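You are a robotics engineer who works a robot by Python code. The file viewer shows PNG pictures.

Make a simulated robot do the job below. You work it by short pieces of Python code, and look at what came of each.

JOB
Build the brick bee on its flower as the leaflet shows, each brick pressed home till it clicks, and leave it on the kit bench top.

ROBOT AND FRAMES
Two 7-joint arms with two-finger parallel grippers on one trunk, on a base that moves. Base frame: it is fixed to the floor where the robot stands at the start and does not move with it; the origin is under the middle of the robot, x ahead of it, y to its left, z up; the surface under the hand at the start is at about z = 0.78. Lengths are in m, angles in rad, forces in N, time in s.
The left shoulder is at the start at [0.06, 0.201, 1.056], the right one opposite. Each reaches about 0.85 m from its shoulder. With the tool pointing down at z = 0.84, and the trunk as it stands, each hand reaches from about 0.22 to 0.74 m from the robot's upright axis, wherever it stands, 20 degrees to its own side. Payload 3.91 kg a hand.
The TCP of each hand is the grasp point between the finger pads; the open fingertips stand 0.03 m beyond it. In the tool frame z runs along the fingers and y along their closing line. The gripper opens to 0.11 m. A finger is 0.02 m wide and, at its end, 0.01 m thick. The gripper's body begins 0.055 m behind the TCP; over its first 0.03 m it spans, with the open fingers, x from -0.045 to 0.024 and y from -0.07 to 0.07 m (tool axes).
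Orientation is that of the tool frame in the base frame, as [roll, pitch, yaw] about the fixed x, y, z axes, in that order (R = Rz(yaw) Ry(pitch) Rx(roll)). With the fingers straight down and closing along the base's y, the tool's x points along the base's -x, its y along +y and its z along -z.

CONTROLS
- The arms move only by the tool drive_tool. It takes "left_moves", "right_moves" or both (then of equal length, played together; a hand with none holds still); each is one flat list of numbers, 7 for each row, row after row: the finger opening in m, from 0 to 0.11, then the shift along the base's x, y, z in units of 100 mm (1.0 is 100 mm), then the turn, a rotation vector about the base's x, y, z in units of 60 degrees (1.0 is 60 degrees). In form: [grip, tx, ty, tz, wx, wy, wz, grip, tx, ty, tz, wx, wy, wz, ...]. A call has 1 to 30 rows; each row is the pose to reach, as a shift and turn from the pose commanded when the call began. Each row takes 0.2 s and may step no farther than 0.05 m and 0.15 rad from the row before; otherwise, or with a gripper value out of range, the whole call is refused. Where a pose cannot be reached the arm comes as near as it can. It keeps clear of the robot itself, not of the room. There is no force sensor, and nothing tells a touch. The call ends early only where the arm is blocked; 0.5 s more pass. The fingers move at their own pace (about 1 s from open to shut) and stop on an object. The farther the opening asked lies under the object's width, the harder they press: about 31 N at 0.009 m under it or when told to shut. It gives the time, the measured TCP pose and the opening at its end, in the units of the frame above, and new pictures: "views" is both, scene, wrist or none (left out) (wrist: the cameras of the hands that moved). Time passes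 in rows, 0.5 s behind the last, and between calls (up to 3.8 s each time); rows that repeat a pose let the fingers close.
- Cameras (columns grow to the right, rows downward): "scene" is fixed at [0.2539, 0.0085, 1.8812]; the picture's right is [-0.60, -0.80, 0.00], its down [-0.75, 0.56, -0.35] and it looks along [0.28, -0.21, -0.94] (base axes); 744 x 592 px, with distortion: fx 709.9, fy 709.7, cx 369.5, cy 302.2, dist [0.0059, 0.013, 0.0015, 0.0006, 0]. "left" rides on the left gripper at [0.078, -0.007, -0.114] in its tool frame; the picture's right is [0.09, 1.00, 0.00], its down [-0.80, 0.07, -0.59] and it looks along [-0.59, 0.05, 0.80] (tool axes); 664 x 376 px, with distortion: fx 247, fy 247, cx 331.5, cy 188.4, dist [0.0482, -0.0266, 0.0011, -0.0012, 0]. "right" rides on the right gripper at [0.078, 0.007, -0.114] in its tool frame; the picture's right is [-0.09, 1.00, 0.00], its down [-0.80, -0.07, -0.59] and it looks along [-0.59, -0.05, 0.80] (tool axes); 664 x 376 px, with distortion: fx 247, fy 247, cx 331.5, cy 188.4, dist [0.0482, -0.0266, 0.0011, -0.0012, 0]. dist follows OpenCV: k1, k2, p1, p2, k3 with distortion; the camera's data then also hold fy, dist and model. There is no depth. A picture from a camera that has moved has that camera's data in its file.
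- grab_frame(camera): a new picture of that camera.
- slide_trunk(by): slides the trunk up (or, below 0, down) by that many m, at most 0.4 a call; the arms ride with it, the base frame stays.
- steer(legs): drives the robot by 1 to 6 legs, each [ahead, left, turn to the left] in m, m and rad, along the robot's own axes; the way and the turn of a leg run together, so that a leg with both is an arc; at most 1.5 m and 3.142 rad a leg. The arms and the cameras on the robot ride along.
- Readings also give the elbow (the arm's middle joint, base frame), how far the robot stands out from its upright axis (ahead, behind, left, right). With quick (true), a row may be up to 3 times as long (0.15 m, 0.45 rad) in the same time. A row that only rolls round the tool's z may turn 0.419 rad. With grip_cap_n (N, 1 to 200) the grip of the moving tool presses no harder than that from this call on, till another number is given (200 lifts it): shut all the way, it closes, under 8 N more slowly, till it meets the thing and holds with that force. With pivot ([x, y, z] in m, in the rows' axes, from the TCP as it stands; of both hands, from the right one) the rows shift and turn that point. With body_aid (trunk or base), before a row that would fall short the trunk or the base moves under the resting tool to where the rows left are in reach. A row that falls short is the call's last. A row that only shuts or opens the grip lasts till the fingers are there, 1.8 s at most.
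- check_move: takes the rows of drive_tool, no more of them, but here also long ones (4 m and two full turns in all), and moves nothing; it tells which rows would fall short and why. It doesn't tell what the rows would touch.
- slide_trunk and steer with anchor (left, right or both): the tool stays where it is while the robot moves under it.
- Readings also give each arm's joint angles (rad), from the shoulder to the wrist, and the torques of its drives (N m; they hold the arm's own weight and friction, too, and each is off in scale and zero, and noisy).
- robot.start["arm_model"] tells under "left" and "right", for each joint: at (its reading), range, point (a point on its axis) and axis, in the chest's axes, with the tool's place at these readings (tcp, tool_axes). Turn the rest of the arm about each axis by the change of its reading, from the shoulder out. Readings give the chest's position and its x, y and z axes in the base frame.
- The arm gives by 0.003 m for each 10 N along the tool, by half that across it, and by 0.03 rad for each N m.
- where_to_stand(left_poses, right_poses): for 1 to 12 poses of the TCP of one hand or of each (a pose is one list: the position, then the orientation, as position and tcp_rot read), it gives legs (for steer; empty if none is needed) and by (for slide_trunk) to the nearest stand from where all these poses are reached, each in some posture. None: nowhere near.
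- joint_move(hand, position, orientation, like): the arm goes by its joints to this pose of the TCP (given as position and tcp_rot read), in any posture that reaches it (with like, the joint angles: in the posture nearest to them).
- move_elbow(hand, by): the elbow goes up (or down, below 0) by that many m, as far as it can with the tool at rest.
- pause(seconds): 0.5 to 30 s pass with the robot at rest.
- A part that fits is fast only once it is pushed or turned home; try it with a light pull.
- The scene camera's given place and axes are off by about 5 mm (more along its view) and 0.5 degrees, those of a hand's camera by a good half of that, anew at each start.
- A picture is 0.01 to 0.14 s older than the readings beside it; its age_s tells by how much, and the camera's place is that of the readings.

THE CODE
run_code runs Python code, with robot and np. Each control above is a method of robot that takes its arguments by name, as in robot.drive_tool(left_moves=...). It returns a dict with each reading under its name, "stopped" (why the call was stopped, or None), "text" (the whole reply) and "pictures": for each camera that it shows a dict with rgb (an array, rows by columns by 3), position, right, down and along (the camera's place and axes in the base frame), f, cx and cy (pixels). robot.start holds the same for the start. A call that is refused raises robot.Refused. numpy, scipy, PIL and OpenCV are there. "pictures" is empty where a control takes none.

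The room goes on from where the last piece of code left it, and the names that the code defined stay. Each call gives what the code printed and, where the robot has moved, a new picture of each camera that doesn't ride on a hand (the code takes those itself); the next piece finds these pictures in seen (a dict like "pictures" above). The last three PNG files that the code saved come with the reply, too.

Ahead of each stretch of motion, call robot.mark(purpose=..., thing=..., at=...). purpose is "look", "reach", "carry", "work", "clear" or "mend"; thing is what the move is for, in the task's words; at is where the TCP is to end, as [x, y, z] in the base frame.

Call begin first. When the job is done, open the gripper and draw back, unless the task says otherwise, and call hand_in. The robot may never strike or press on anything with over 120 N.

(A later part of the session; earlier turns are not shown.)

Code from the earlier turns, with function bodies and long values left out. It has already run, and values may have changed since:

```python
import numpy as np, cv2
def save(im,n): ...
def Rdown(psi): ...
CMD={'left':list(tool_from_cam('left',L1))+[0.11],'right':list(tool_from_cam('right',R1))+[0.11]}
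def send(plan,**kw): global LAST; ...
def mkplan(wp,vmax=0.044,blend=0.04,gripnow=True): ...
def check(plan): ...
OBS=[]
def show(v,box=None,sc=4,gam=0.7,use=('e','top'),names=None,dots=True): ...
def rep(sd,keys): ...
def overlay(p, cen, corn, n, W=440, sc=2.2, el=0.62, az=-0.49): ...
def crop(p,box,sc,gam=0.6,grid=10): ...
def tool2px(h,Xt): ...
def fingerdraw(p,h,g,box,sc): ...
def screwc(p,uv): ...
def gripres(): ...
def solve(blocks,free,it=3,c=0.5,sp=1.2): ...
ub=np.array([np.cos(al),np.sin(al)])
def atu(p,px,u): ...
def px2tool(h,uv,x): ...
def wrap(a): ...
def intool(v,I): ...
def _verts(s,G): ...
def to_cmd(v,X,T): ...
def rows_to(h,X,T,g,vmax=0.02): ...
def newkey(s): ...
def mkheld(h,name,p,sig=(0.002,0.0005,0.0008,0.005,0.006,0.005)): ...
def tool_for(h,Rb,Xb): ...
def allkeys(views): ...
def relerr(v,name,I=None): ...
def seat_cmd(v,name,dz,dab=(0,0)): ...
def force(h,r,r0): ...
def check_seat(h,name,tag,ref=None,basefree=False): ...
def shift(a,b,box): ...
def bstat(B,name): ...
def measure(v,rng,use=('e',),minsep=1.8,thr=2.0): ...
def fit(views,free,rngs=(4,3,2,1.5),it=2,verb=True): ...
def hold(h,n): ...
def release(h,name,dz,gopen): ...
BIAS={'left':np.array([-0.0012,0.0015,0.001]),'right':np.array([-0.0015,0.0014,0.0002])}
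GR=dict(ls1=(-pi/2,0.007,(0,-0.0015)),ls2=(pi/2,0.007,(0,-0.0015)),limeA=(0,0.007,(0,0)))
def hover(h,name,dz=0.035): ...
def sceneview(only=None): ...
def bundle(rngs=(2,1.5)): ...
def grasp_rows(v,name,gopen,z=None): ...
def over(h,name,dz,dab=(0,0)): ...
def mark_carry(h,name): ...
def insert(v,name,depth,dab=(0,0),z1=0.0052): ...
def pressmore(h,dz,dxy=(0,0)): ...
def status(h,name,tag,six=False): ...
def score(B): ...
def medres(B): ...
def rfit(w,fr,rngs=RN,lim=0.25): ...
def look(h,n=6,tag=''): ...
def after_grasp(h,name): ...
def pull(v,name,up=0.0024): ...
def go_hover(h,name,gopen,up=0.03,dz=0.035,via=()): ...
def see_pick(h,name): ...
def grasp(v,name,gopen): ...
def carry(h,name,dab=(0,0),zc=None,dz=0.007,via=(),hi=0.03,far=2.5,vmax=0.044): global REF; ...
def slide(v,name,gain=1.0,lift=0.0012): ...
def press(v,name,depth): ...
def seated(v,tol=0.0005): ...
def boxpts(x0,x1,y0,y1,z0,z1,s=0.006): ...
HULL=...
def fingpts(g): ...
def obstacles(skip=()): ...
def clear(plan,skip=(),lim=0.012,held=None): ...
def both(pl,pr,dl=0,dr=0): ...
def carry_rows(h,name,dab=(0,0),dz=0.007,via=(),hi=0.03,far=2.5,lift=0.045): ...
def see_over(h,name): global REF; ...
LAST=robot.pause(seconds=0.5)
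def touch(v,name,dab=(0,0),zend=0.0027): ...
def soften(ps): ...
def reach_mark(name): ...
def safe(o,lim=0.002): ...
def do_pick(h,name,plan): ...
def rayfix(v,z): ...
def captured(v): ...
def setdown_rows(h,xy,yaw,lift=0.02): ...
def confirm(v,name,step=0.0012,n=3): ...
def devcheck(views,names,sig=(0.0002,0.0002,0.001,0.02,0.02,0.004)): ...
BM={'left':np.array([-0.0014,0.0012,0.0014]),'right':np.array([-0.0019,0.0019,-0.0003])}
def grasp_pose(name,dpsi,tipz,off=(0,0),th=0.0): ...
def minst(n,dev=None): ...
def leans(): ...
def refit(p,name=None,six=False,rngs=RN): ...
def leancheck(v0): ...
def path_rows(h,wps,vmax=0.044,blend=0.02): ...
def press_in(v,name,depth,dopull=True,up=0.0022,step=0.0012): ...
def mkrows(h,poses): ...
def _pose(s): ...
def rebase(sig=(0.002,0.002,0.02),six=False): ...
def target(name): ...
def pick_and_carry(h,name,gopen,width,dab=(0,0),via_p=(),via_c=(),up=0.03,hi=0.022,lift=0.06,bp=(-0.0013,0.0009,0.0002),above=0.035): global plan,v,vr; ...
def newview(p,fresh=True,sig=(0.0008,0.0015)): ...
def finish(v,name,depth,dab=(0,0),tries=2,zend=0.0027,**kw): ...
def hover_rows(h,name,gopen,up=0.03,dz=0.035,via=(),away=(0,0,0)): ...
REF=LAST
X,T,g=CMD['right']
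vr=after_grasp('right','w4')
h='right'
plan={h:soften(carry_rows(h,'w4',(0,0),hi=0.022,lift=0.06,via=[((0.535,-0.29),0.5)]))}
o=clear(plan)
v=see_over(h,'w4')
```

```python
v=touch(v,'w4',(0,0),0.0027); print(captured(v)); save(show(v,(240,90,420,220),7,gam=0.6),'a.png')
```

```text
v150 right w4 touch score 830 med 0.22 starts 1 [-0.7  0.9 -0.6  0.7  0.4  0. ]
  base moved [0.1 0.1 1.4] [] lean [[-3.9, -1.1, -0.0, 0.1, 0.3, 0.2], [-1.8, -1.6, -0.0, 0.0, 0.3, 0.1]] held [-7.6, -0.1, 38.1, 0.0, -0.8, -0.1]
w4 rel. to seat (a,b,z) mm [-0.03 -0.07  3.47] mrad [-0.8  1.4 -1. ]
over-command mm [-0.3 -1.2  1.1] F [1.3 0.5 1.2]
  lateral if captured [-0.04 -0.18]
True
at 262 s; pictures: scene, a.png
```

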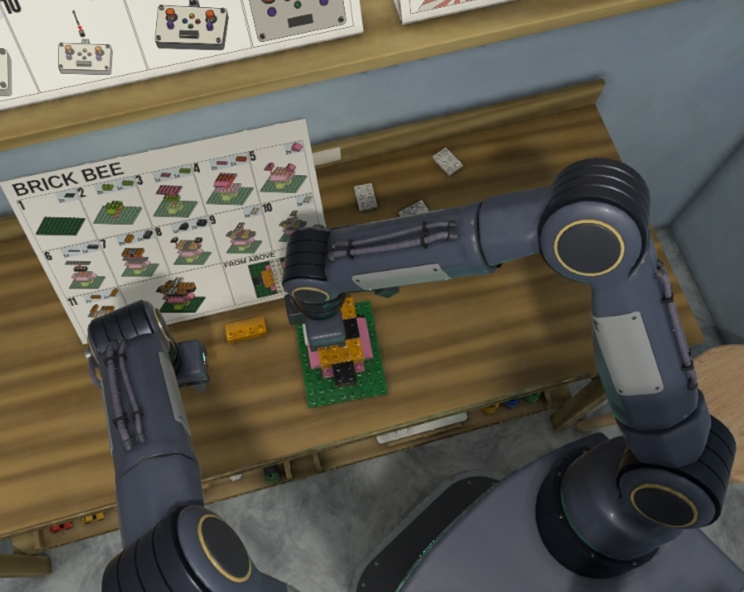

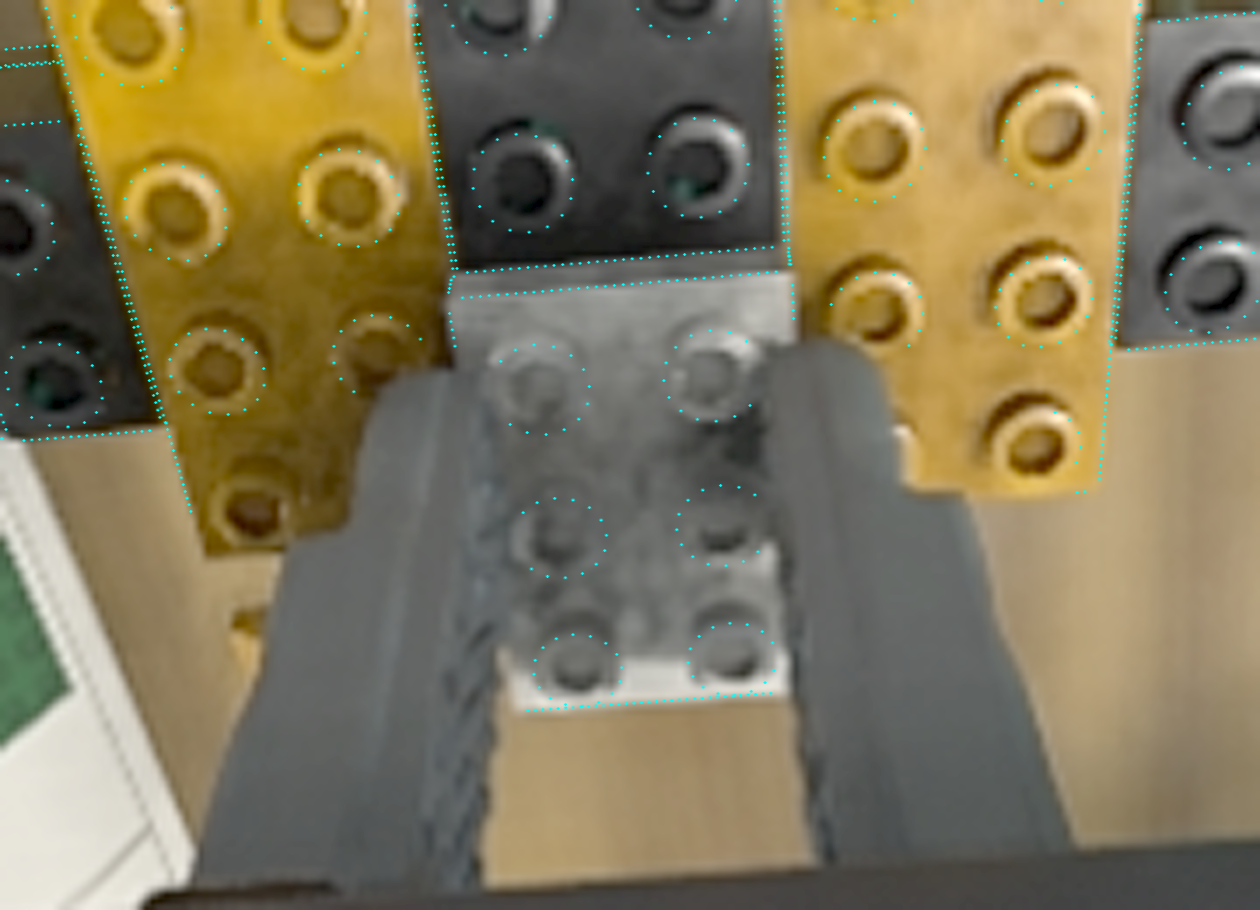

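```python
v,w=press_in(v,'w4',0.008,up=0.0014); save(show(w or v,(200,40,460,230),5,gam=0.6),'a.png'); print(LAST['right_gripper_width'])
```

```text
v151 right w4 pressed score 832 med 0.23 starts 1 [-0.2  0.1  0.   0.3  0.1 -0. ]
  base moved [-0.3  0.1  1.5] [] lean [[-3.7, -0.4, -0.0, 0.1, 0.3, 0.3], [-2.5, -0.7, -0.0, 0.0, 0.1, -0.6]] held [-7.6, -0.1, 38.1, 0.0, 0.0, -0.1]
w4 rel. to seat (a,b,z) mm [ 0.09  0.09 -0.01] mrad [ 0.5 -0.8 -1. ]
over-command mm [-0.6 -1.2  8.3] F [-1.2 -2.  17.6]
  travel 3.48
v152 right w4 confirm score 827 med 0.23 starts 1 [-0.2  0.1 -0.   0.3  0.  -0. ]
  base moved [ 0.1 -0.1 -0.3] [] lean [[-4.1, -0.0, -0.0, 0.1, 0.3, 0.1], [-2.6, -0.5, -0.0, 0.1, 0.1, -0.3]] held [-7.6, -0.2, 38.1, 0.1, 0.8, -0.3]
w4 rel. to seat (a,b,z) mm [ 0.11  0.14 -0.17] mrad [-0.3  0.1 -0.6]
over-command mm [-0.4 -1.2  9.3] F [-2.3 -1.9 19.6]
v153 right w4 confirm score 822 med 0.22 starts 1 [-0.2  0.1 -0.1  0.2  0.1 -0. ]
  base moved [0.  0.2 0.1] [] lean [[-3.7, -0.3, -0.0, 0.1, 0.3, -0.1], [-2.3, -0.8, -0.0, 0.1, 0.1, -0.1]] held [-7.6, -0.2, 38.1, 0.1, 0.9, -0.3]
w4 rel. to seat (a,b,z) mm [ 0.12  0.17 -0.23] mrad [ 1.   0.1 -0.4]
over-command mm [-0.4 -1.1 10.5] F [-3.1 -1.6 25.1]
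  travel 3.70 True
  lateral if seated [0.11 0.03]
v154 right w4 pull score 829 med 0.22 starts 1 [ 0.2  1.3 -0.5  0.4  0.1  0.3]
  base moved [-0.4 -1.2 -0.1] [ 0.3 -4.3  4. ] lean [[-1.9, -0.3, 0.0, 0.1, 0.2, 0.1], [-1.6, -0.6, -0.0, 0.1, 0.1, -0.6]] held [-7.7, -0.2, 38.1, 0.1, 1.5, -0.1]
w4 rel. to seat (a,b,z) mm [ 0.11  0.16 -0.15] mrad [-3.2  3.6 -0.9]
  tool rose mm 0.33
0.0246
at 265 s; pictures: scene, a.png
```

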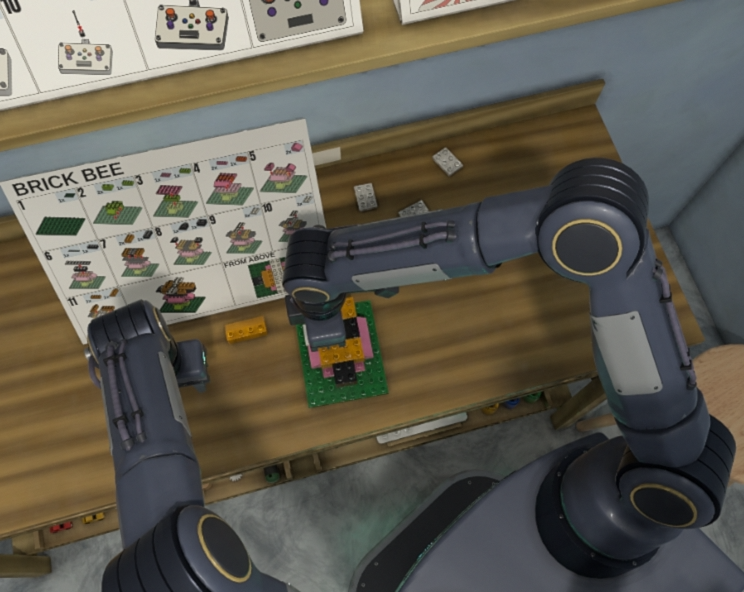

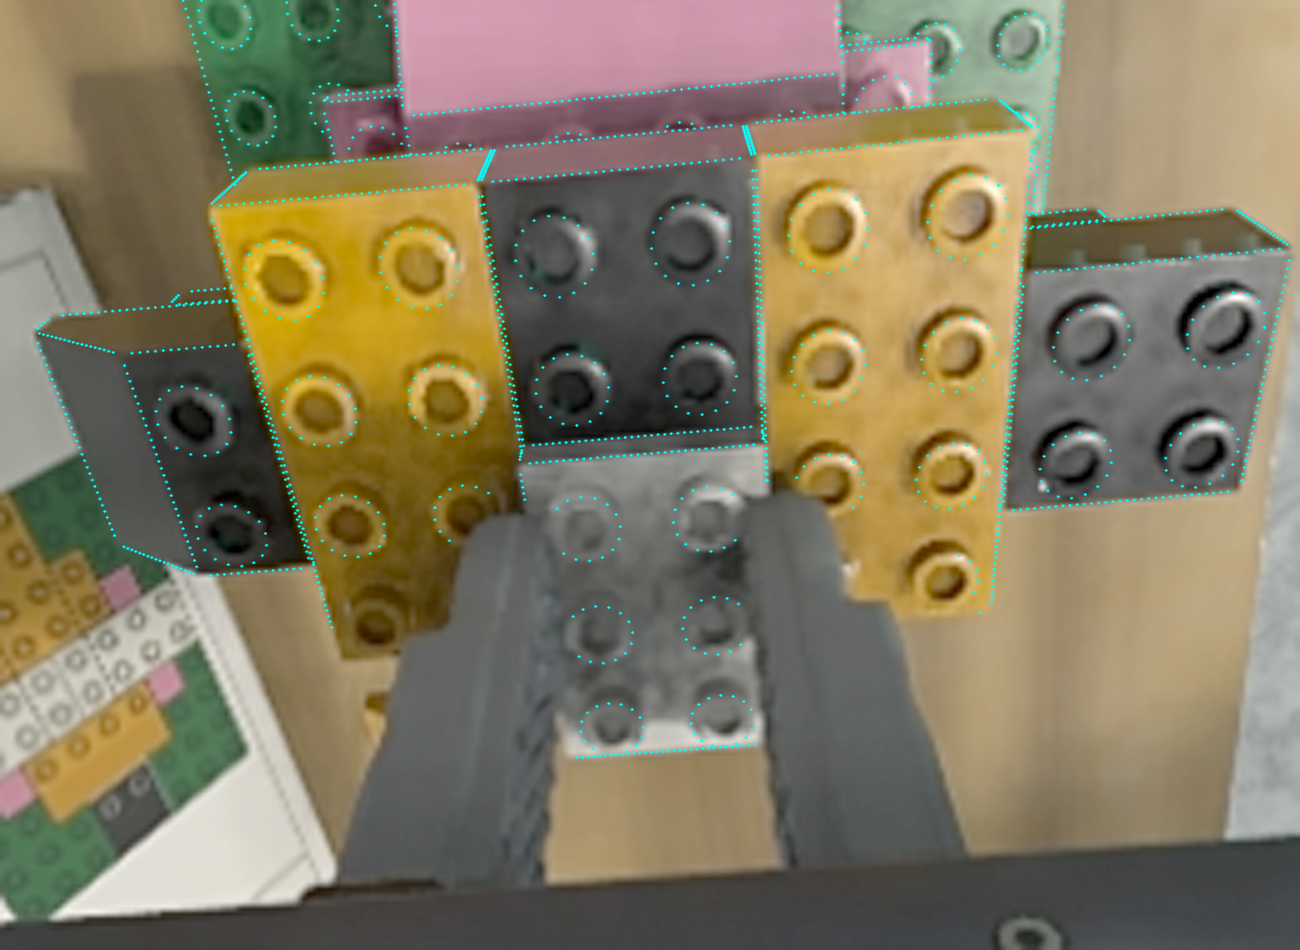

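```python
release(h,'w4',0.0008,0.0288)
BIAS[h]=np.array([-0.0015,0.001,0.0002])
plan={h:soften(hover_rows(h,'w3',0.0288,up=0.025,dz=0.012,via=[(np.array([0.615,-0.29,0.945]),Rdown(np.radians(75)))]))}
o=clear(plan); c=check(plan); print(safe(o)); print(np.array([r[0] for r in plan[h]]).round(3))
```

```text
near: {'r:fing-blkB': '8.4@1/15', 'r:fing-yelA': '8.4@1/15', 'r:fing-yelB': '8.4@1/15', 'r:fing-w4': '2.0@1/15', 'r:fing-w3': '9.2@15/15'}
  hands gap 0.112
every row is in reach
True
[[ 0.552 -0.142  0.943]
 [ 0.557 -0.153  0.956]
 [ 0.573 -0.191  0.953]
 [ 0.59  -0.231  0.95 ]
 [ 0.606 -0.27   0.947]
 [ 0.624 -0.306  0.935]
 [ 0.642 -0.339  0.916]
 [ 0.66  -0.373  0.896]
 [ 0.673 -0.397  0.875]
 [ 0.675 -0.4    0.849]
 [ 0.675 -0.4    0.833]
 [ 0.675 -0.4    0.83 ]
 [ 0.675 -0.4    0.828]
 [ 0.675 -0.4    0.828]
 [ 0.675 -0.4    0.828]]
at 266 s; pictures: scene
```

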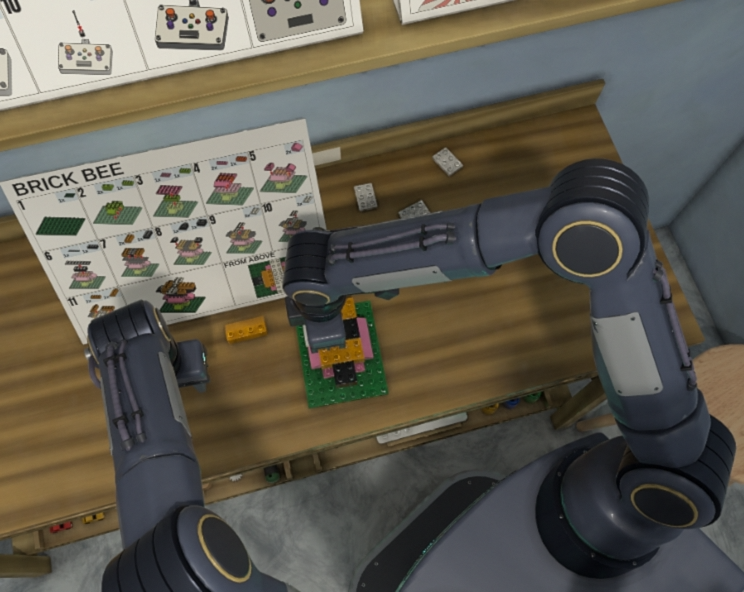

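```python
reach_mark('w3'); send(plan); vr=see_pick(h,'w3'); save(show(vr,(240,90,420,220),7),'a.png')
```

```text
v155 right w3 hover score 223 med 0.16 starts 1 [-0.5  0.5 -0.7  0.1  0.1  0.2]
   w3 moved [-0.2  0.  -1. ] to go [ -0.2   2.1 -11.5] [-4.5  4.1 -0.8]
at 269 s; pictures: scene, a.png
```

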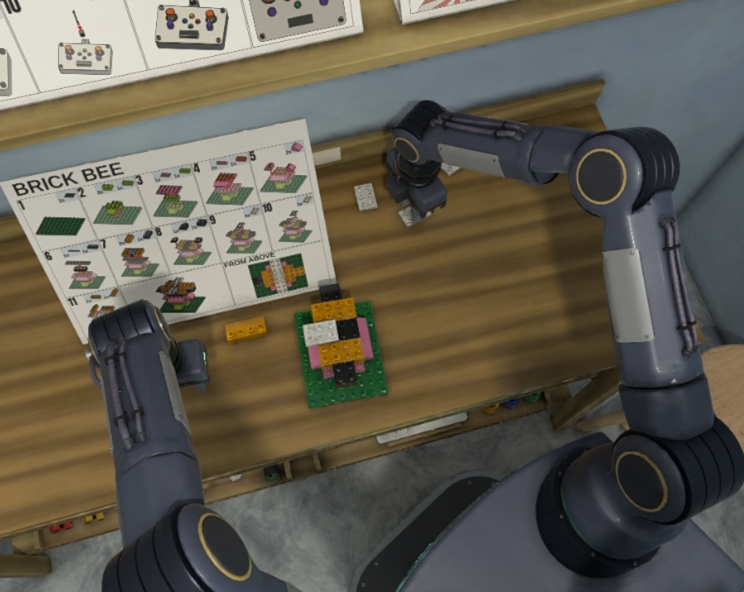

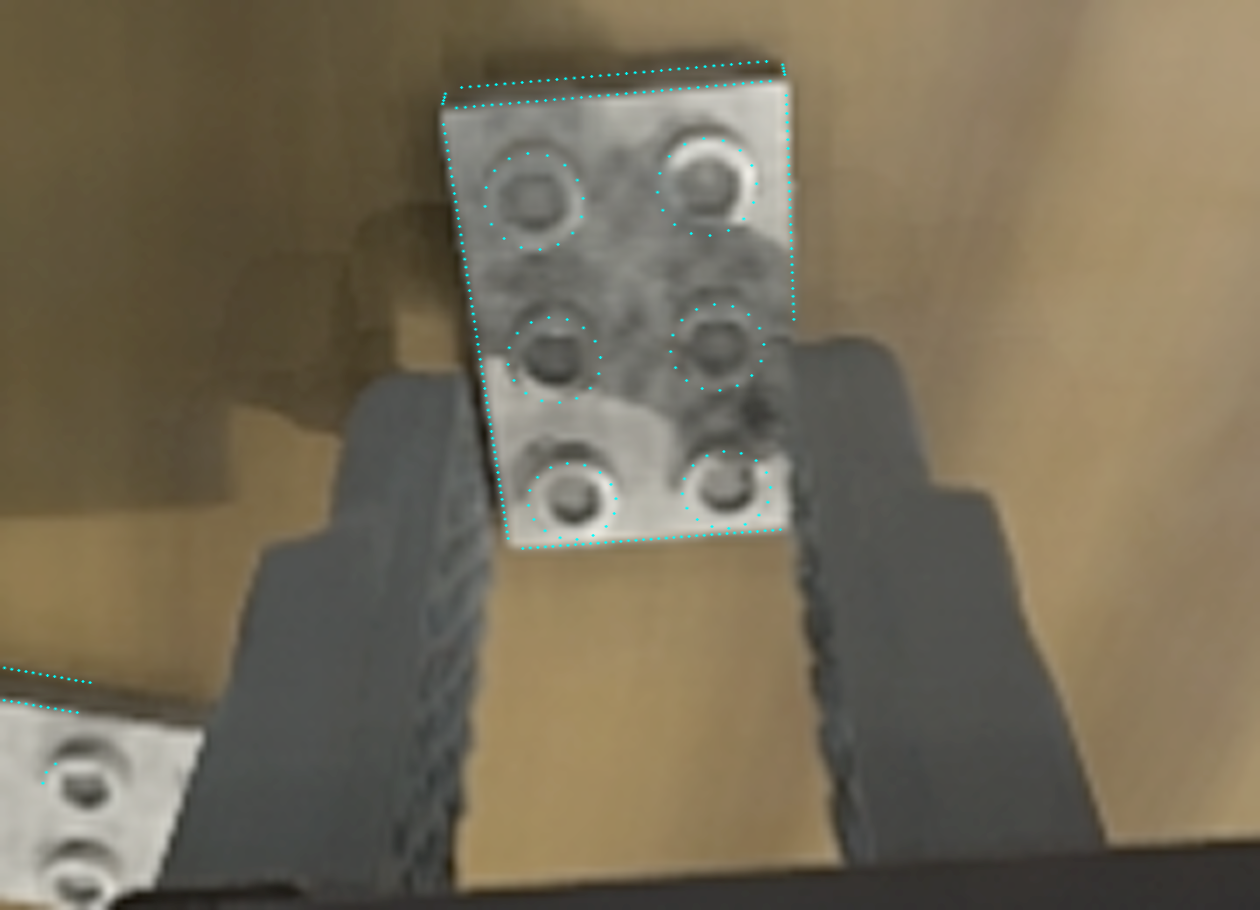

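```python
REF=LAST; vr=grasp(vr,'w3',0.0288); print('F',force('right',LAST,REF)[0]); save(show(vr,(260,100,400,220),8,dots=True),'a.png')
BIAS[h]=np.array([-0.002,0.0008,0.0])
plan={h:soften(carry_rows(h,'w3',(0,-0.002),hi=0.022,lift=0.06,via=[((0.60,-0.29),0.6)]))}
o=clear(plan); c=check(plan); print(safe(o)); print(np.array([r[0] for r in plan[h]]).round(3))
```

```text
v156 right w3 held score 83 med 0.15 starts 1 [-0.5  0.3 -0.1  0.4  0.6 -0.5]
  g 0.0247 held [8.46, -0.12, 38.27, -0.14, -0.47, 0.52] true-cmd [-2.14 -0.71  0.58]
F [0.7 0.1 2.1]
  near: {'r:fing-bench': '10.9@1/15', 'r:held-bench': '2.7@1/15', 'r:held-w4': '2.4@15/15', 'r:held-blkB': '3.1@15/15', 'r:held-yelA': '3.1@15/15', 'r:held-yelB': '3.1@15/15', 'r:fing-w4': '7.8@15/15', 'r:fing-blkB': '11.4@15/15', 'r:fing-yelA': '11.4@15/15', 'r:fing-yelB': '11.4@15/15'}
  hands gap 0.148
every row is in reach
True
[[ 0.675 -0.398  0.826]
 [ 0.675 -0.398  0.851]
 [ 0.667 -0.387  0.883]
 [ 0.648 -0.359  0.904]
 [ 0.628 -0.33   0.925]
 [ 0.608 -0.302  0.945]
 [ 0.588 -0.27   0.954]
 [ 0.569 -0.235  0.954]
 [ 0.551 -0.203  0.954]
 [ 0.538 -0.181  0.954]
 [ 0.536 -0.175  0.944]
 [ 0.537 -0.174  0.941]
 [ 0.537 -0.174  0.94 ]
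 [ 0.537 -0.174  0.939]
 [ 0.537 -0.174  0.939]]
at 271 s; pictures: scene, a.png
```

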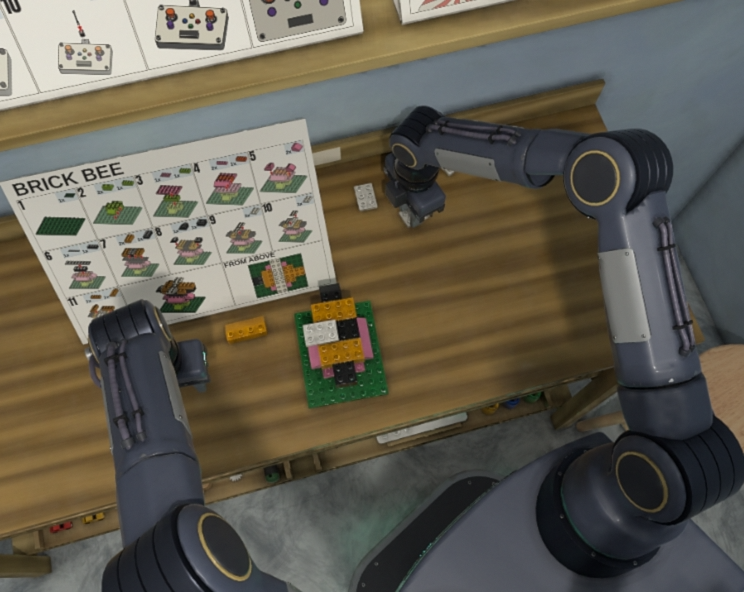

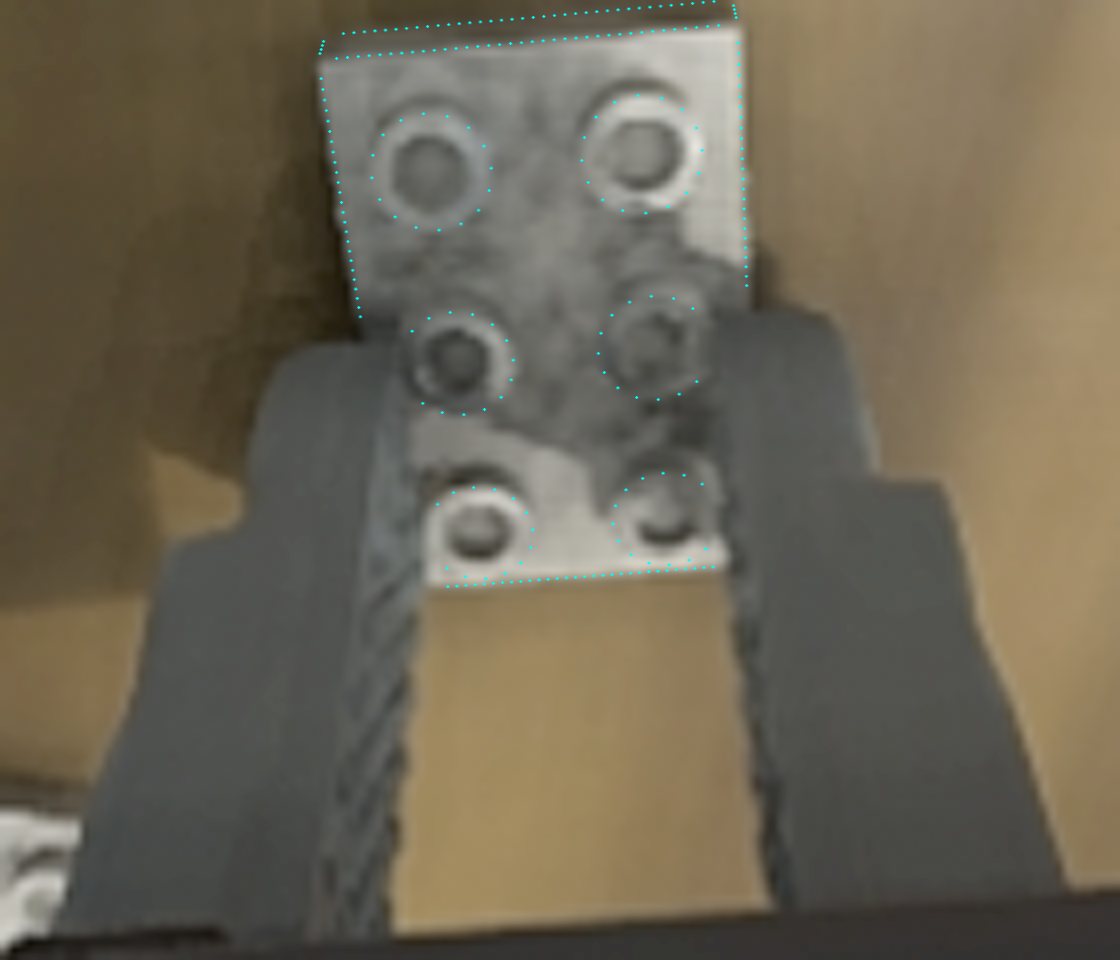

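```python
plan={h:soften(carry_rows(h,'w3',(0,-0.0012),hi=0.022,lift=0.06,via=[((0.60,-0.29),0.6)]))}
mark_carry(h,'w3'); send(plan); print(LAST['right_gripper_width']); v=see_over(h,'w3'); save(show(v,(200,40,460,230),5,gam=0.6),'a.png')
```

```text
0.0247
v157 right w3 over score 793 med 0.21 starts 1 [-0.9 -0.9 -0.7  0.2  0.3 -0.5]
  base moved [-0.   0.7 -0.6] [] lean [[-4.0, 0.4, -0.0, 0.1, 0.2, 0.5], [-2.6, -0.5, 0.0, 0.0, 0.2, 1.0]] held [8.4, -0.2, 38.2, 0.1, -1.2, 0.6]
w3 rel. to seat (a,b,z) mm [ 0.7  -2.7   6.78] mrad [ 5.9 -0.8  4.7]
  true-cmd [-2.05 -0.1  -0.12]
at 274 s; pictures: scene, a.png
```

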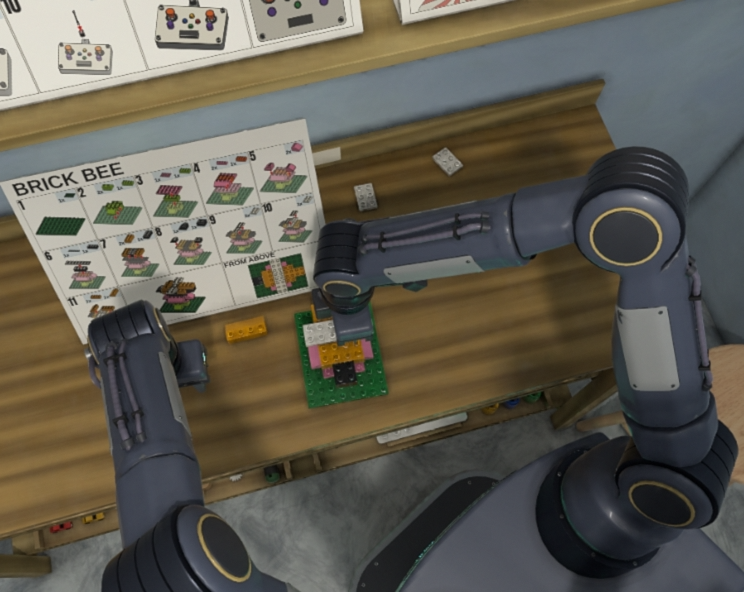

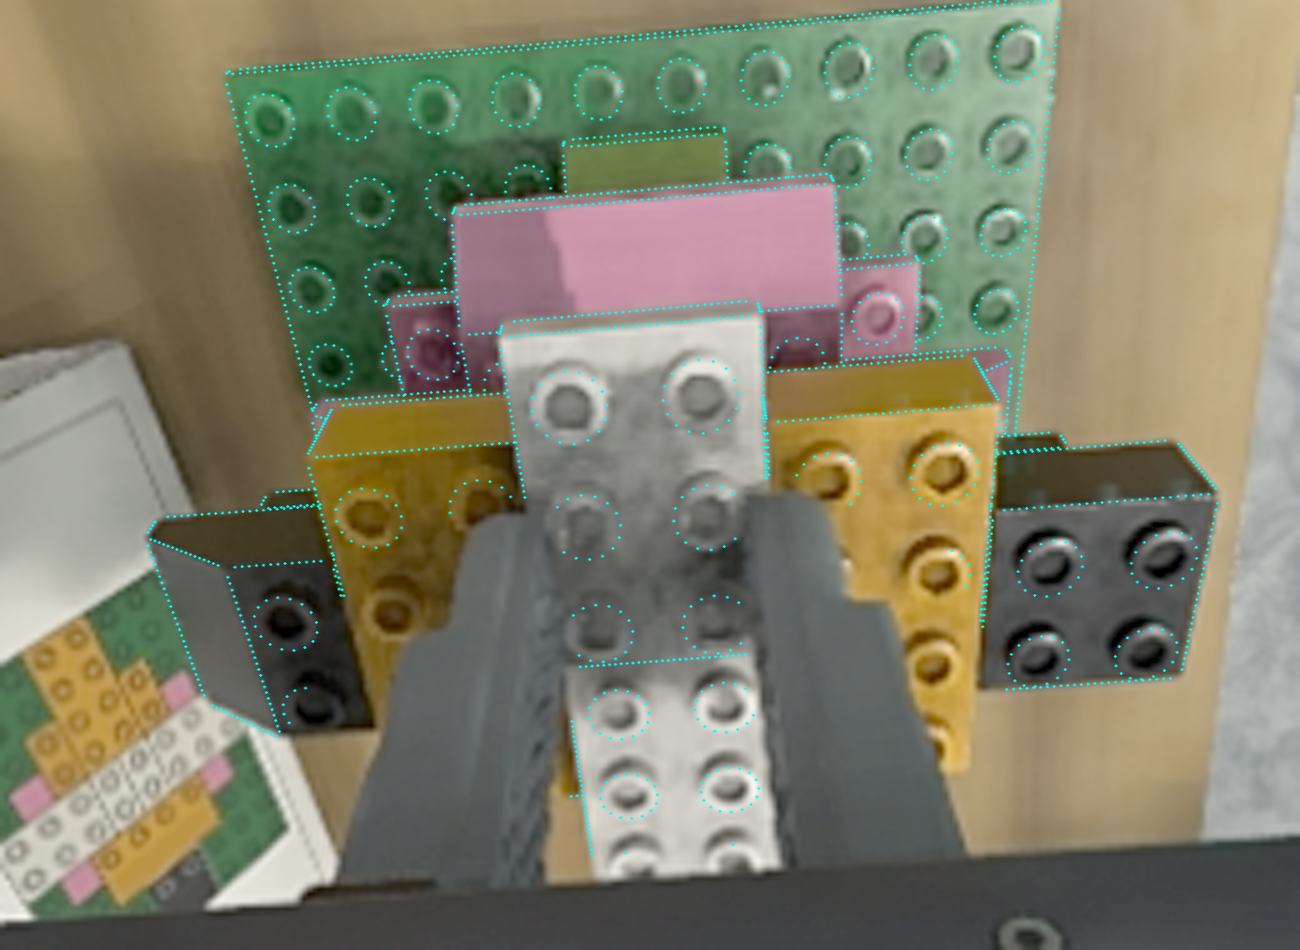

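```python
v,w=finish(v,'w3',0.0092,dab=(0,-0.0001),up=0.0016); save(show(w or v,(200,40,460,230),5,gam=0.6),'a.png'); print(LAST['right_gripper_width'])
```

```text
v158 right w3 touch score 811 med 0.22 starts 1 [-0.3  0.9 -0.5  0.7  0.4  0.2]
  base moved [-0.3 -0.2 -0.2] [] lean [[-3.8, -0.4, -0.0, 0.1, 0.2, 0.4], [-3.2, -1.0, -0.0, 0.0, 0.3, 1.5]] held [8.5, -0.1, 38.2, 0.0, -1.0, 0.5]
w3 rel. to seat (a,b,z) mm [-0.13  0.23  3.44] mrad [-4.1  0.3 -3.3]
over-command mm [-0.3 -0.4  0.5] F [ 0.9 -0.2  0.5]
  lateral if captured [-0.14  0.12]
v159 right w3 pressed score 808 med 0.22 starts 1 [-0.4  0.5 -0.1  0.6  0.3  0.1]
  base moved [ 0.1  0.2 -0.3] [] lean [[-3.9, -0.5, -0.1, 0.1, 0.2, 0.7], [-2.8, -0.9, -0.0, -0.0, 0.2, 0.8]] held [8.4, -0.1, 38.2, 0.1, -0.9, 0.4]
w3 rel. to seat (a,b,z) mm [-0.08  0.25 -0.19] mrad [-4.1 -2.1 -2.5]
over-command mm [-0.3 -0.3  8.7] F [-1.9 -4.  21.8]
  travel 3.63
  lateral if seated [-0.09  0.16]
v160 right w3 pull score 801 med 0.22 starts 1 [-0.   0.3 -0.9  0.2  0.2 -0.1]
  base moved [-1.  -1.1 -0.6] [ 1.8 -4.4  2.2] lean [[-1.7, 0.5, -0.0, 0.1, 0.1, 0.9], [-2.0, -0.2, 0.0, 0.0, 0.2, 1.0]] held [8.5, -0.1, 38.2, 0.0, -0.3, 0.5]
w3 rel. to seat (a,b,z) mm [-0.04  0.2  -0.11] mrad [-6.   1.6 -2.6]
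  tool rose mm 2.01
0.0247
at 278 s; pictures: scene, a.png
```

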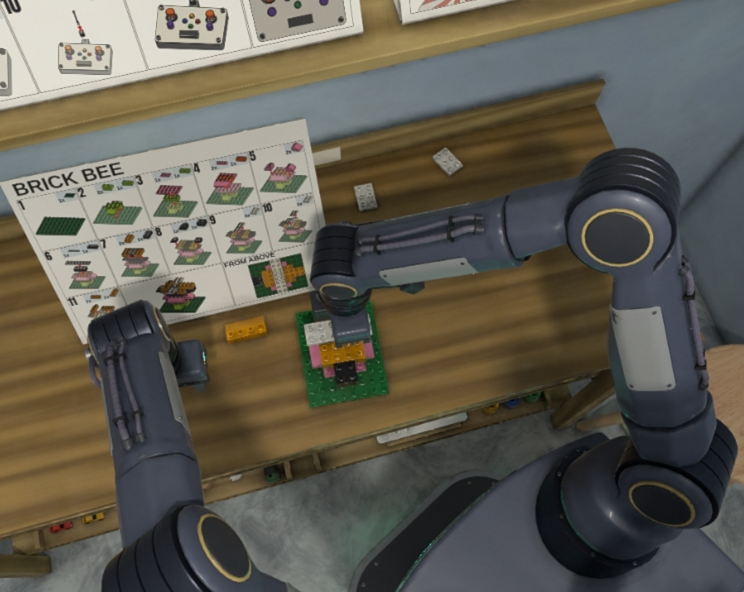

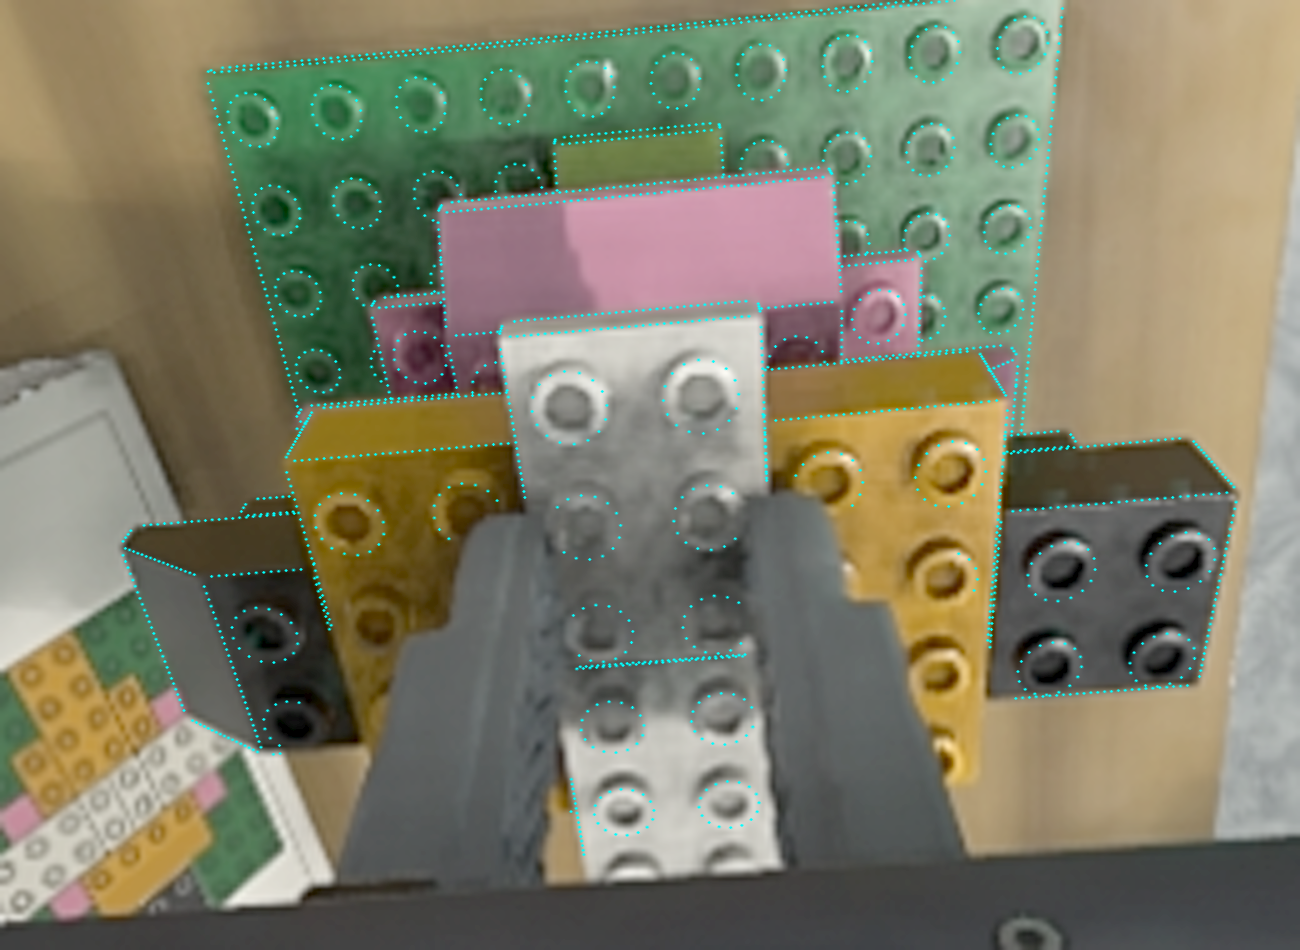

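```python
release(h,'w3',0.0018,0.0288)
GR['w2']=(0,0.0074,(-0.008,0)); GR['w1']=(0,0.0074,(0.008,0))
BIAS[h]=np.array([-0.0018,0.0003,0.0002])
plan={h:soften(hover_rows(h,'w2',0.0288,up=0.025,dz=0.012,via=[(np.array([0.60,-0.30,0.945]),Rdown(np.radians(42)))]))}
o=clear(plan,lim=0.03); c=check(plan); print(safe(o)); print(np.array([r[0] for r in plan[h]]).round(3))
```

```text
near: {'r:fing-blkP': '27.4@1/17', 'r:fing-blkB': '8.2@1/17', 'r:fing-yelA': '8.2@1/17', 'r:fing-yelB': '8.3@1/17', 'r:fing-blkS': '19.9@2/17', 'r:fing-blk22': '24.2@1/17', 'r:fing-w4': '3.7@1/17', 'r:fing-w3': '1.8@1/17', 'r:hull-wall': '21.3@12/17', 'r:fing-w2': '9.2@17/17', 'r:fing-bench': '19.4@17/17'}
  hands gap 0.144
every row is in reach
True
[[ 0.538 -0.17   0.943]
 [ 0.544 -0.182  0.956]
 [ 0.562 -0.221  0.952]
 [ 0.581 -0.26   0.949]
 [ 0.6   -0.299  0.944]
 [ 0.62  -0.337  0.934]
 [ 0.639 -0.374  0.923]
 [ 0.659 -0.412  0.911]
 [ 0.679 -0.449  0.9  ]
 [ 0.699 -0.487  0.889]
 [ 0.713 -0.515  0.875]
 [ 0.715 -0.519  0.85 ]
 [ 0.715 -0.519  0.833]
 [ 0.715 -0.519  0.83 ]
 [ 0.715 -0.519  0.828]
 [ 0.715 -0.519  0.828]
 [ 0.715 -0.519  0.828]]
at 279 s; pictures: scene
```

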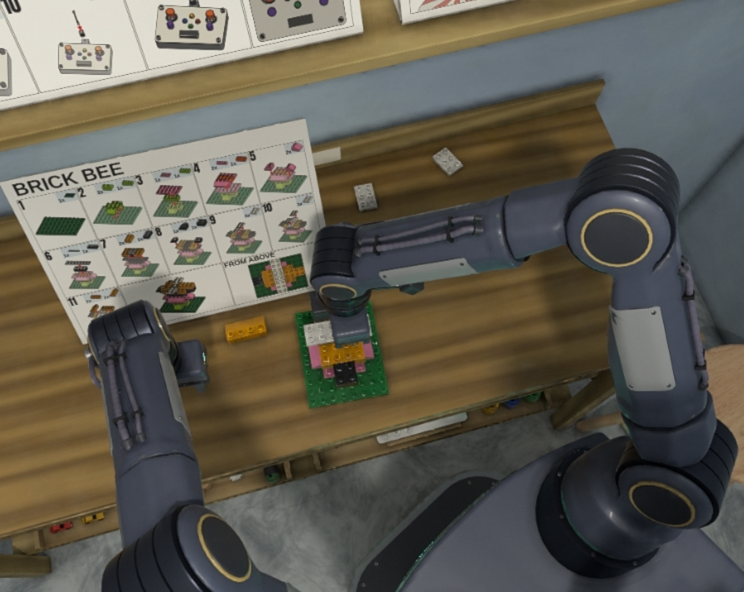

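```python
print(HULL.min(0),HULL.max(0),len(HULL))
for z0,z1 in[(-0.4,-0.25),(-0.25,-0.2),(-0.2,-0.15),(-0.15,-0.1),(-0.1,-0.07),(-0.07,-0.04),(-0.04,0.04)]:
    m=(HULL[:,2]>=z0)&(HULL[:,2]<z1)
    if m.any(): print(z0,z1,HULL[m].min(0).round(3),HULL[m].max(0).round(3))
X,T=grasp_pose('w2',*GR['w2']); print(X)
O=obstacles(()); W=HULL@T.T+X
for on in O:
    if on in('wall','upstand','leaflet','shelf','lip'):
        N,d=O[on]; c=(W@N.T-d).max(1); i=c.argmin(); print(on,c.min(),HULL[i],N,d)
```

```text
[-0.046 -0.054 -0.25 ] [ 0.102  0.054 -0.055] 604
-0.25 -0.2 [-0.046 -0.046 -0.25 ] [ 0.046  0.046 -0.21 ]
-0.2 -0.15 [-0.046 -0.046 -0.19 ] [ 0.046  0.046 -0.15 ]
-0.15 -0.1 [-0.046 -0.054 -0.145] [ 0.102  0.054 -0.102]
-0.1 -0.07 [-0.046 -0.054 -0.1  ] [ 0.102  0.054 -0.075]
-0.07 -0.04 [-0.024 -0.054 -0.067] [ 0.024  0.054 -0.055]
[ 0.71361833 -0.51862512  0.81583447]
leaflet 0.18997916021852876 [-0.024  0.054 -0.125] [[-0.78040668  0.3300306   0.5310793 ]
 [-0.38949839 -0.92102715  0.        ]
 [ 0.38949839  0.92102715 -0.        ]
 [ 0.78040668 -0.3300306   0.5310793 ]] [-0.15718116 -0.04934485  0.47187838  1.25476543]
wall 0.021345641581454355 [-0.046 -0.025 -0.125] [[-0.93131628  0.36421147  0.        ]] [-0.927]
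upstand 0.028834471339349688 [-0.024 -0.054 -0.055] [[-0.93131628  0.36421147  0.        ]
 [ 0.          0.          1.        ]] [-0.911  0.842]
at 279 s; pictures: none, as the robot has not moved
```

```python
am=robot.start['arm_model']['right']; print(am.keys() if hasattr(am,'keys') else type(am))
js=am['joints'] if 'joints' in am else None
print(am)
s=robot.grab_frame(camera='scene')['pictures']['scene']
def sray(u,v_):
    d=np.array(s['right'])*(u-s['cx'])/s['f']+np.array(s['down'])*(v_-s['cy'])/s['f']+np.array(s['along']); return np.array(s['position']),d
for px in[(400,52),(500,28),(300,74)]:
    C,d=sray(*px)
    for uu in(0.93,0.9,0.87,0.84):
        t=(uu-C[:2]@ub[:2])/(d[:2]@ub[:2]); print(px,uu,(C+t*d).round(3))
save(crop(s,(300,0,620,180),4),'a.png')
```

```text
dict_keys(['at', 'range', 'point', 'axis', 'slides', 'tcp', 'tool_axes'])
{'at': [0.64315, 0.12043, -0.07016, 1.72107, -0.28815, 1.08315, -0.60511], 'range': [[-2.25147, 2.25147], [-1.46608, 2.05949], [-2.56563, 2.56563], [0.03491, 2.6529], [-2.86234, 2.86234], [-2.00713, 2.00713], [-3.00197, 3.00197]], 'point': [[0.0586, -0.1451, -0.1507], [0.0583, -0.2001, 0.0006], [0.0679, -0.2414, 0.0927], [0.0903, -0.3377, 0.3077], [0.1631, -0.3878, 0.2612], [0.3176, -0.4945, 0.1624], [0.3178, -0.4946, 0.0924]], 'axis': [[0.0015, 0.3418, -0.9398], [0.5993, 0.752, 0.2744], [0.0946, -0.4069, 0.9086], [0.6535, 0.7139, 0.2517], [0.7284, -0.5026, -0.4657], [0.5681, 0.823, 0.0003], [0.0028, -0.0016, -1.0]], 'slides': [False, False, False, False, False, False, False], 'tcp': [0.3182, -0.4948, -0.0426], 'tool_axes': [[-1.0, -0.001, -0.0028], [-0.001, 1.0, -0.0016], [0.0028, -0.0016, -1.0]]}
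(400, 52) 0.93 [ 0.815 -0.47   0.999]
(400, 52) 0.9 [ 0.791 -0.449  1.037]
(400, 52) 0.87 [ 0.767 -0.428  1.075]
(400, 52) 0.84 [ 0.742 -0.408  1.113]
(500, 28) 0.93 [ 0.756 -0.619  1.002]
(500, 28) 0.9 [ 0.735 -0.592  1.04 ]
(500, 28) 0.87 [ 0.713 -0.565  1.078]
(500, 28) 0.84 [ 0.692 -0.538  1.116]
(300, 74) 0.93 [ 0.872 -0.324  1.   ]
(300, 74) 0.9 [ 0.845 -0.309  1.038]
(300, 74) 0.87 [ 0.819 -0.295  1.076]
(300, 74) 0.84 [ 0.792 -0.281  1.114]
at 279 s; pictures: a.png
```

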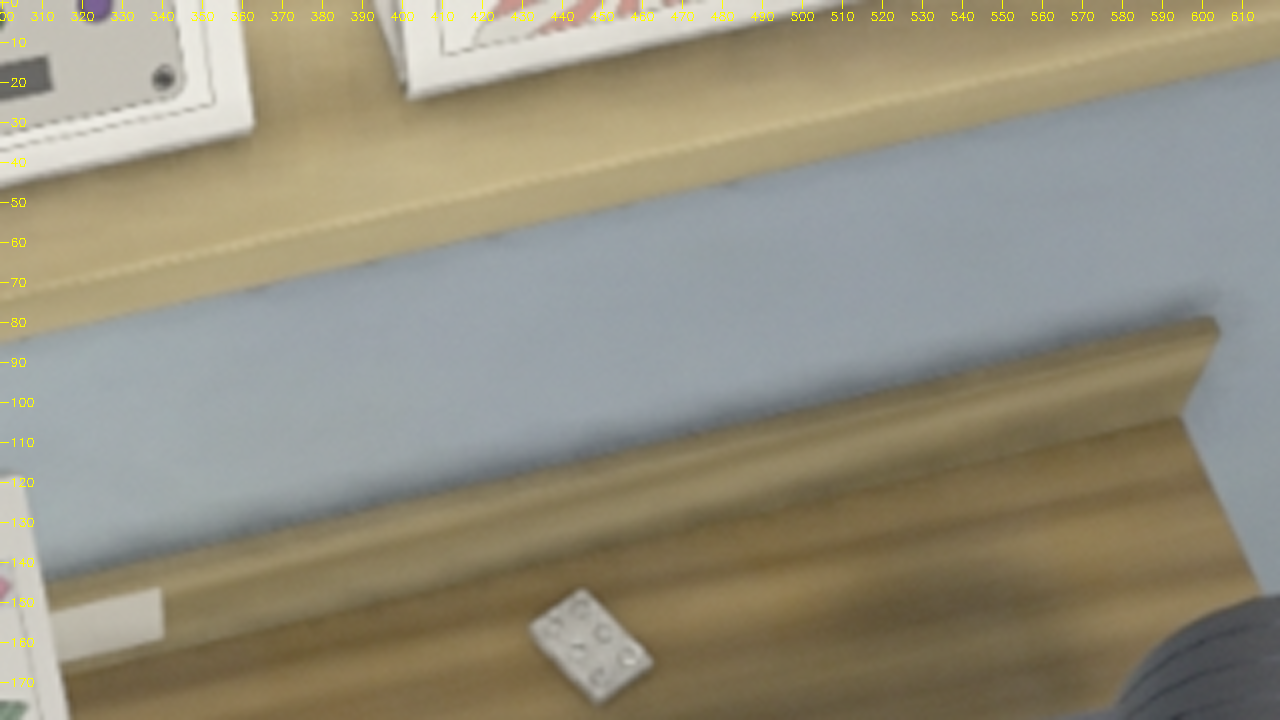

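```python
s0=robot.start['pictures']['scene']; print(s0['position'],s['position'])
save(crop(s0,(0,0,744,592),1.7),'a.png')
print({k:LAST[k] for k in LAST if 'elbow' in k})
```

```text
[0.2539 0.0085 1.8812] [0.2539 0.0085 1.8812]
{'left_elbow': [0.3263, 0.1257, 1.2887], 'right_elbow': [0.3556, -0.3671, 1.3069]}
at 279 s; pictures: a.png
```

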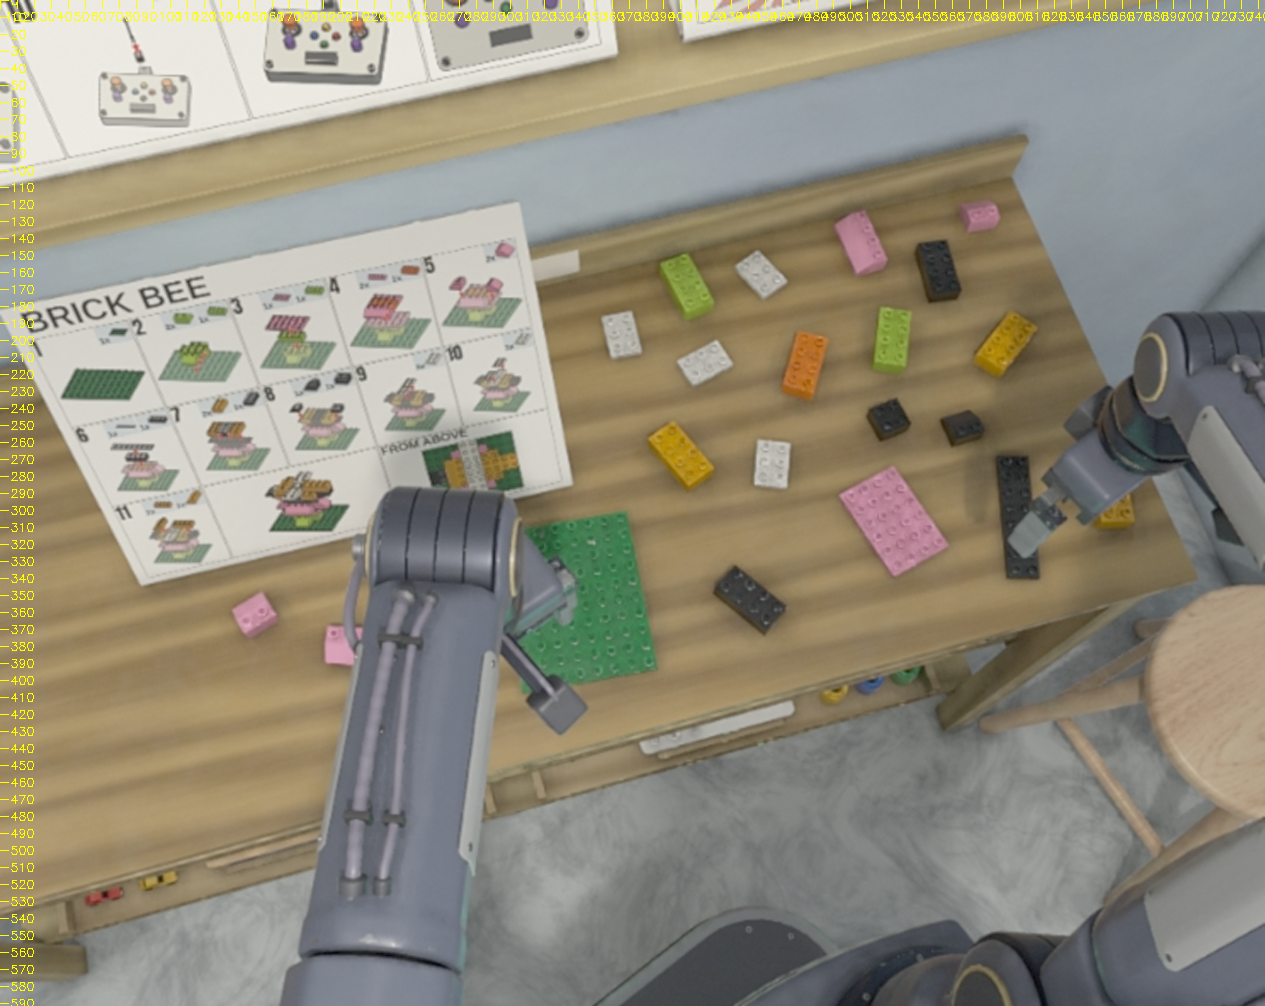

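```python
for p in OBS:
    if p.get('h')=='right' and 'X' in p and p['X'][:2]@ub[:2]>0.76: print(p['tag'],p['X'].round(3),'u %.3f'%(p['X'][:2]@ub[:2]),'tilt %.2f'%np.arccos(-p['T'][2,2]))
plan={h:soften(hover_rows(h,'w2',0.0288,up=0.025,dz=0.012,via=[(np.array([0.575,-0.27,0.945]),Rdown(np.radians(46))),(np.array([0.64,-0.395,0.875]),Rdown(np.radians(22)))]))}
rows=plan[h]
X,T=hover(h,'w2',0.012); X0,T0,g=CMD[h]
plan={h:soften(mkplan({h:[(X0+[0,0,0.025],T0,g),(np.array([0.575,-0.27,0.945]),Rdown(np.radians(46)),g),(np.array([0.64,-0.395,0.875]),Rdown(np.radians(22)),g),(X+[0,0,0.014],T,g),(X,T,g)]},blend=0.02)[h])}
o=clear(plan,lim=0.025); c=check(plan); print(safe(o)); print(np.array([np.r_[r[0],r[0][:2]@ub[:2]] for r in plan[h]]).round(3))
```

```text
limeA hover [ 0.752 -0.443  0.85 ] u 0.862 tilt 0.00
limeA held [ 0.752 -0.444  0.816] u 0.862 tilt 0.01
p4R hover [ 0.68  -0.621  0.843] u 0.859 tilt 0.00
p4R held [ 0.681 -0.622  0.811] u 0.861 tilt 0.00
p4R held [ 0.617 -0.532  0.816] u 0.768 tilt 0.00
p2R hover [ 0.638 -0.752  0.846] u 0.868 tilt 0.05
p2R hover [ 0.637 -0.752  0.846] u 0.867 tilt 0.05
p2R held [ 0.638 -0.751  0.817] u 0.868 tilt 0.05
blkA held [ 0.613 -0.668  0.816] u 0.815 tilt 0.00
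w3 hover [ 0.674 -0.401  0.828] u 0.774 tilt 0.01
w3 held [ 0.673 -0.399  0.817] u 0.772 tilt 0.00
  near: {'r:fing-blkB': '8.1@1/17', 'r:fing-yelA': '8.1@1/17', 'r:fing-yelB': '8.1@1/17', 'r:fing-blkS': '20.6@2/17', 'r:fing-blk22': '24.2@1/17', 'r:fing-w4': '3.7@1/17', 'r:fing-w3': '1.7@1/17', 'r:fing-w2': '9.2@17/17', 'r:hull-wall': '21.3@13/17', 'r:fing-bench': '19.4@17/17'}
  hands gap 0.144
every row is in reach
True
[[ 0.538 -0.17   0.943  0.563]
 [ 0.542 -0.181  0.956  0.57 ]
 [ 0.556 -0.219  0.951  0.597]
 [ 0.57  -0.257  0.946  0.625]
 [ 0.587 -0.292  0.933  0.653]
 [ 0.604 -0.325  0.914  0.681]
 [ 0.621 -0.358  0.896  0.709]
 [ 0.638 -0.391  0.878  0.737]
 [ 0.659 -0.426  0.867  0.768]
 [ 0.68  -0.46   0.857  0.801]
 [ 0.698 -0.491  0.849  0.829]
 [ 0.712 -0.513  0.843  0.85 ]
 [ 0.715 -0.519  0.833  0.855]
 [ 0.715 -0.519  0.83   0.855]
 [ 0.715 -0.519  0.828  0.855]
 [ 0.715 -0.519  0.828  0.855]
 [ 0.715 -0.519  0.828  0.855]]
at 279 s; pictures: scene
```

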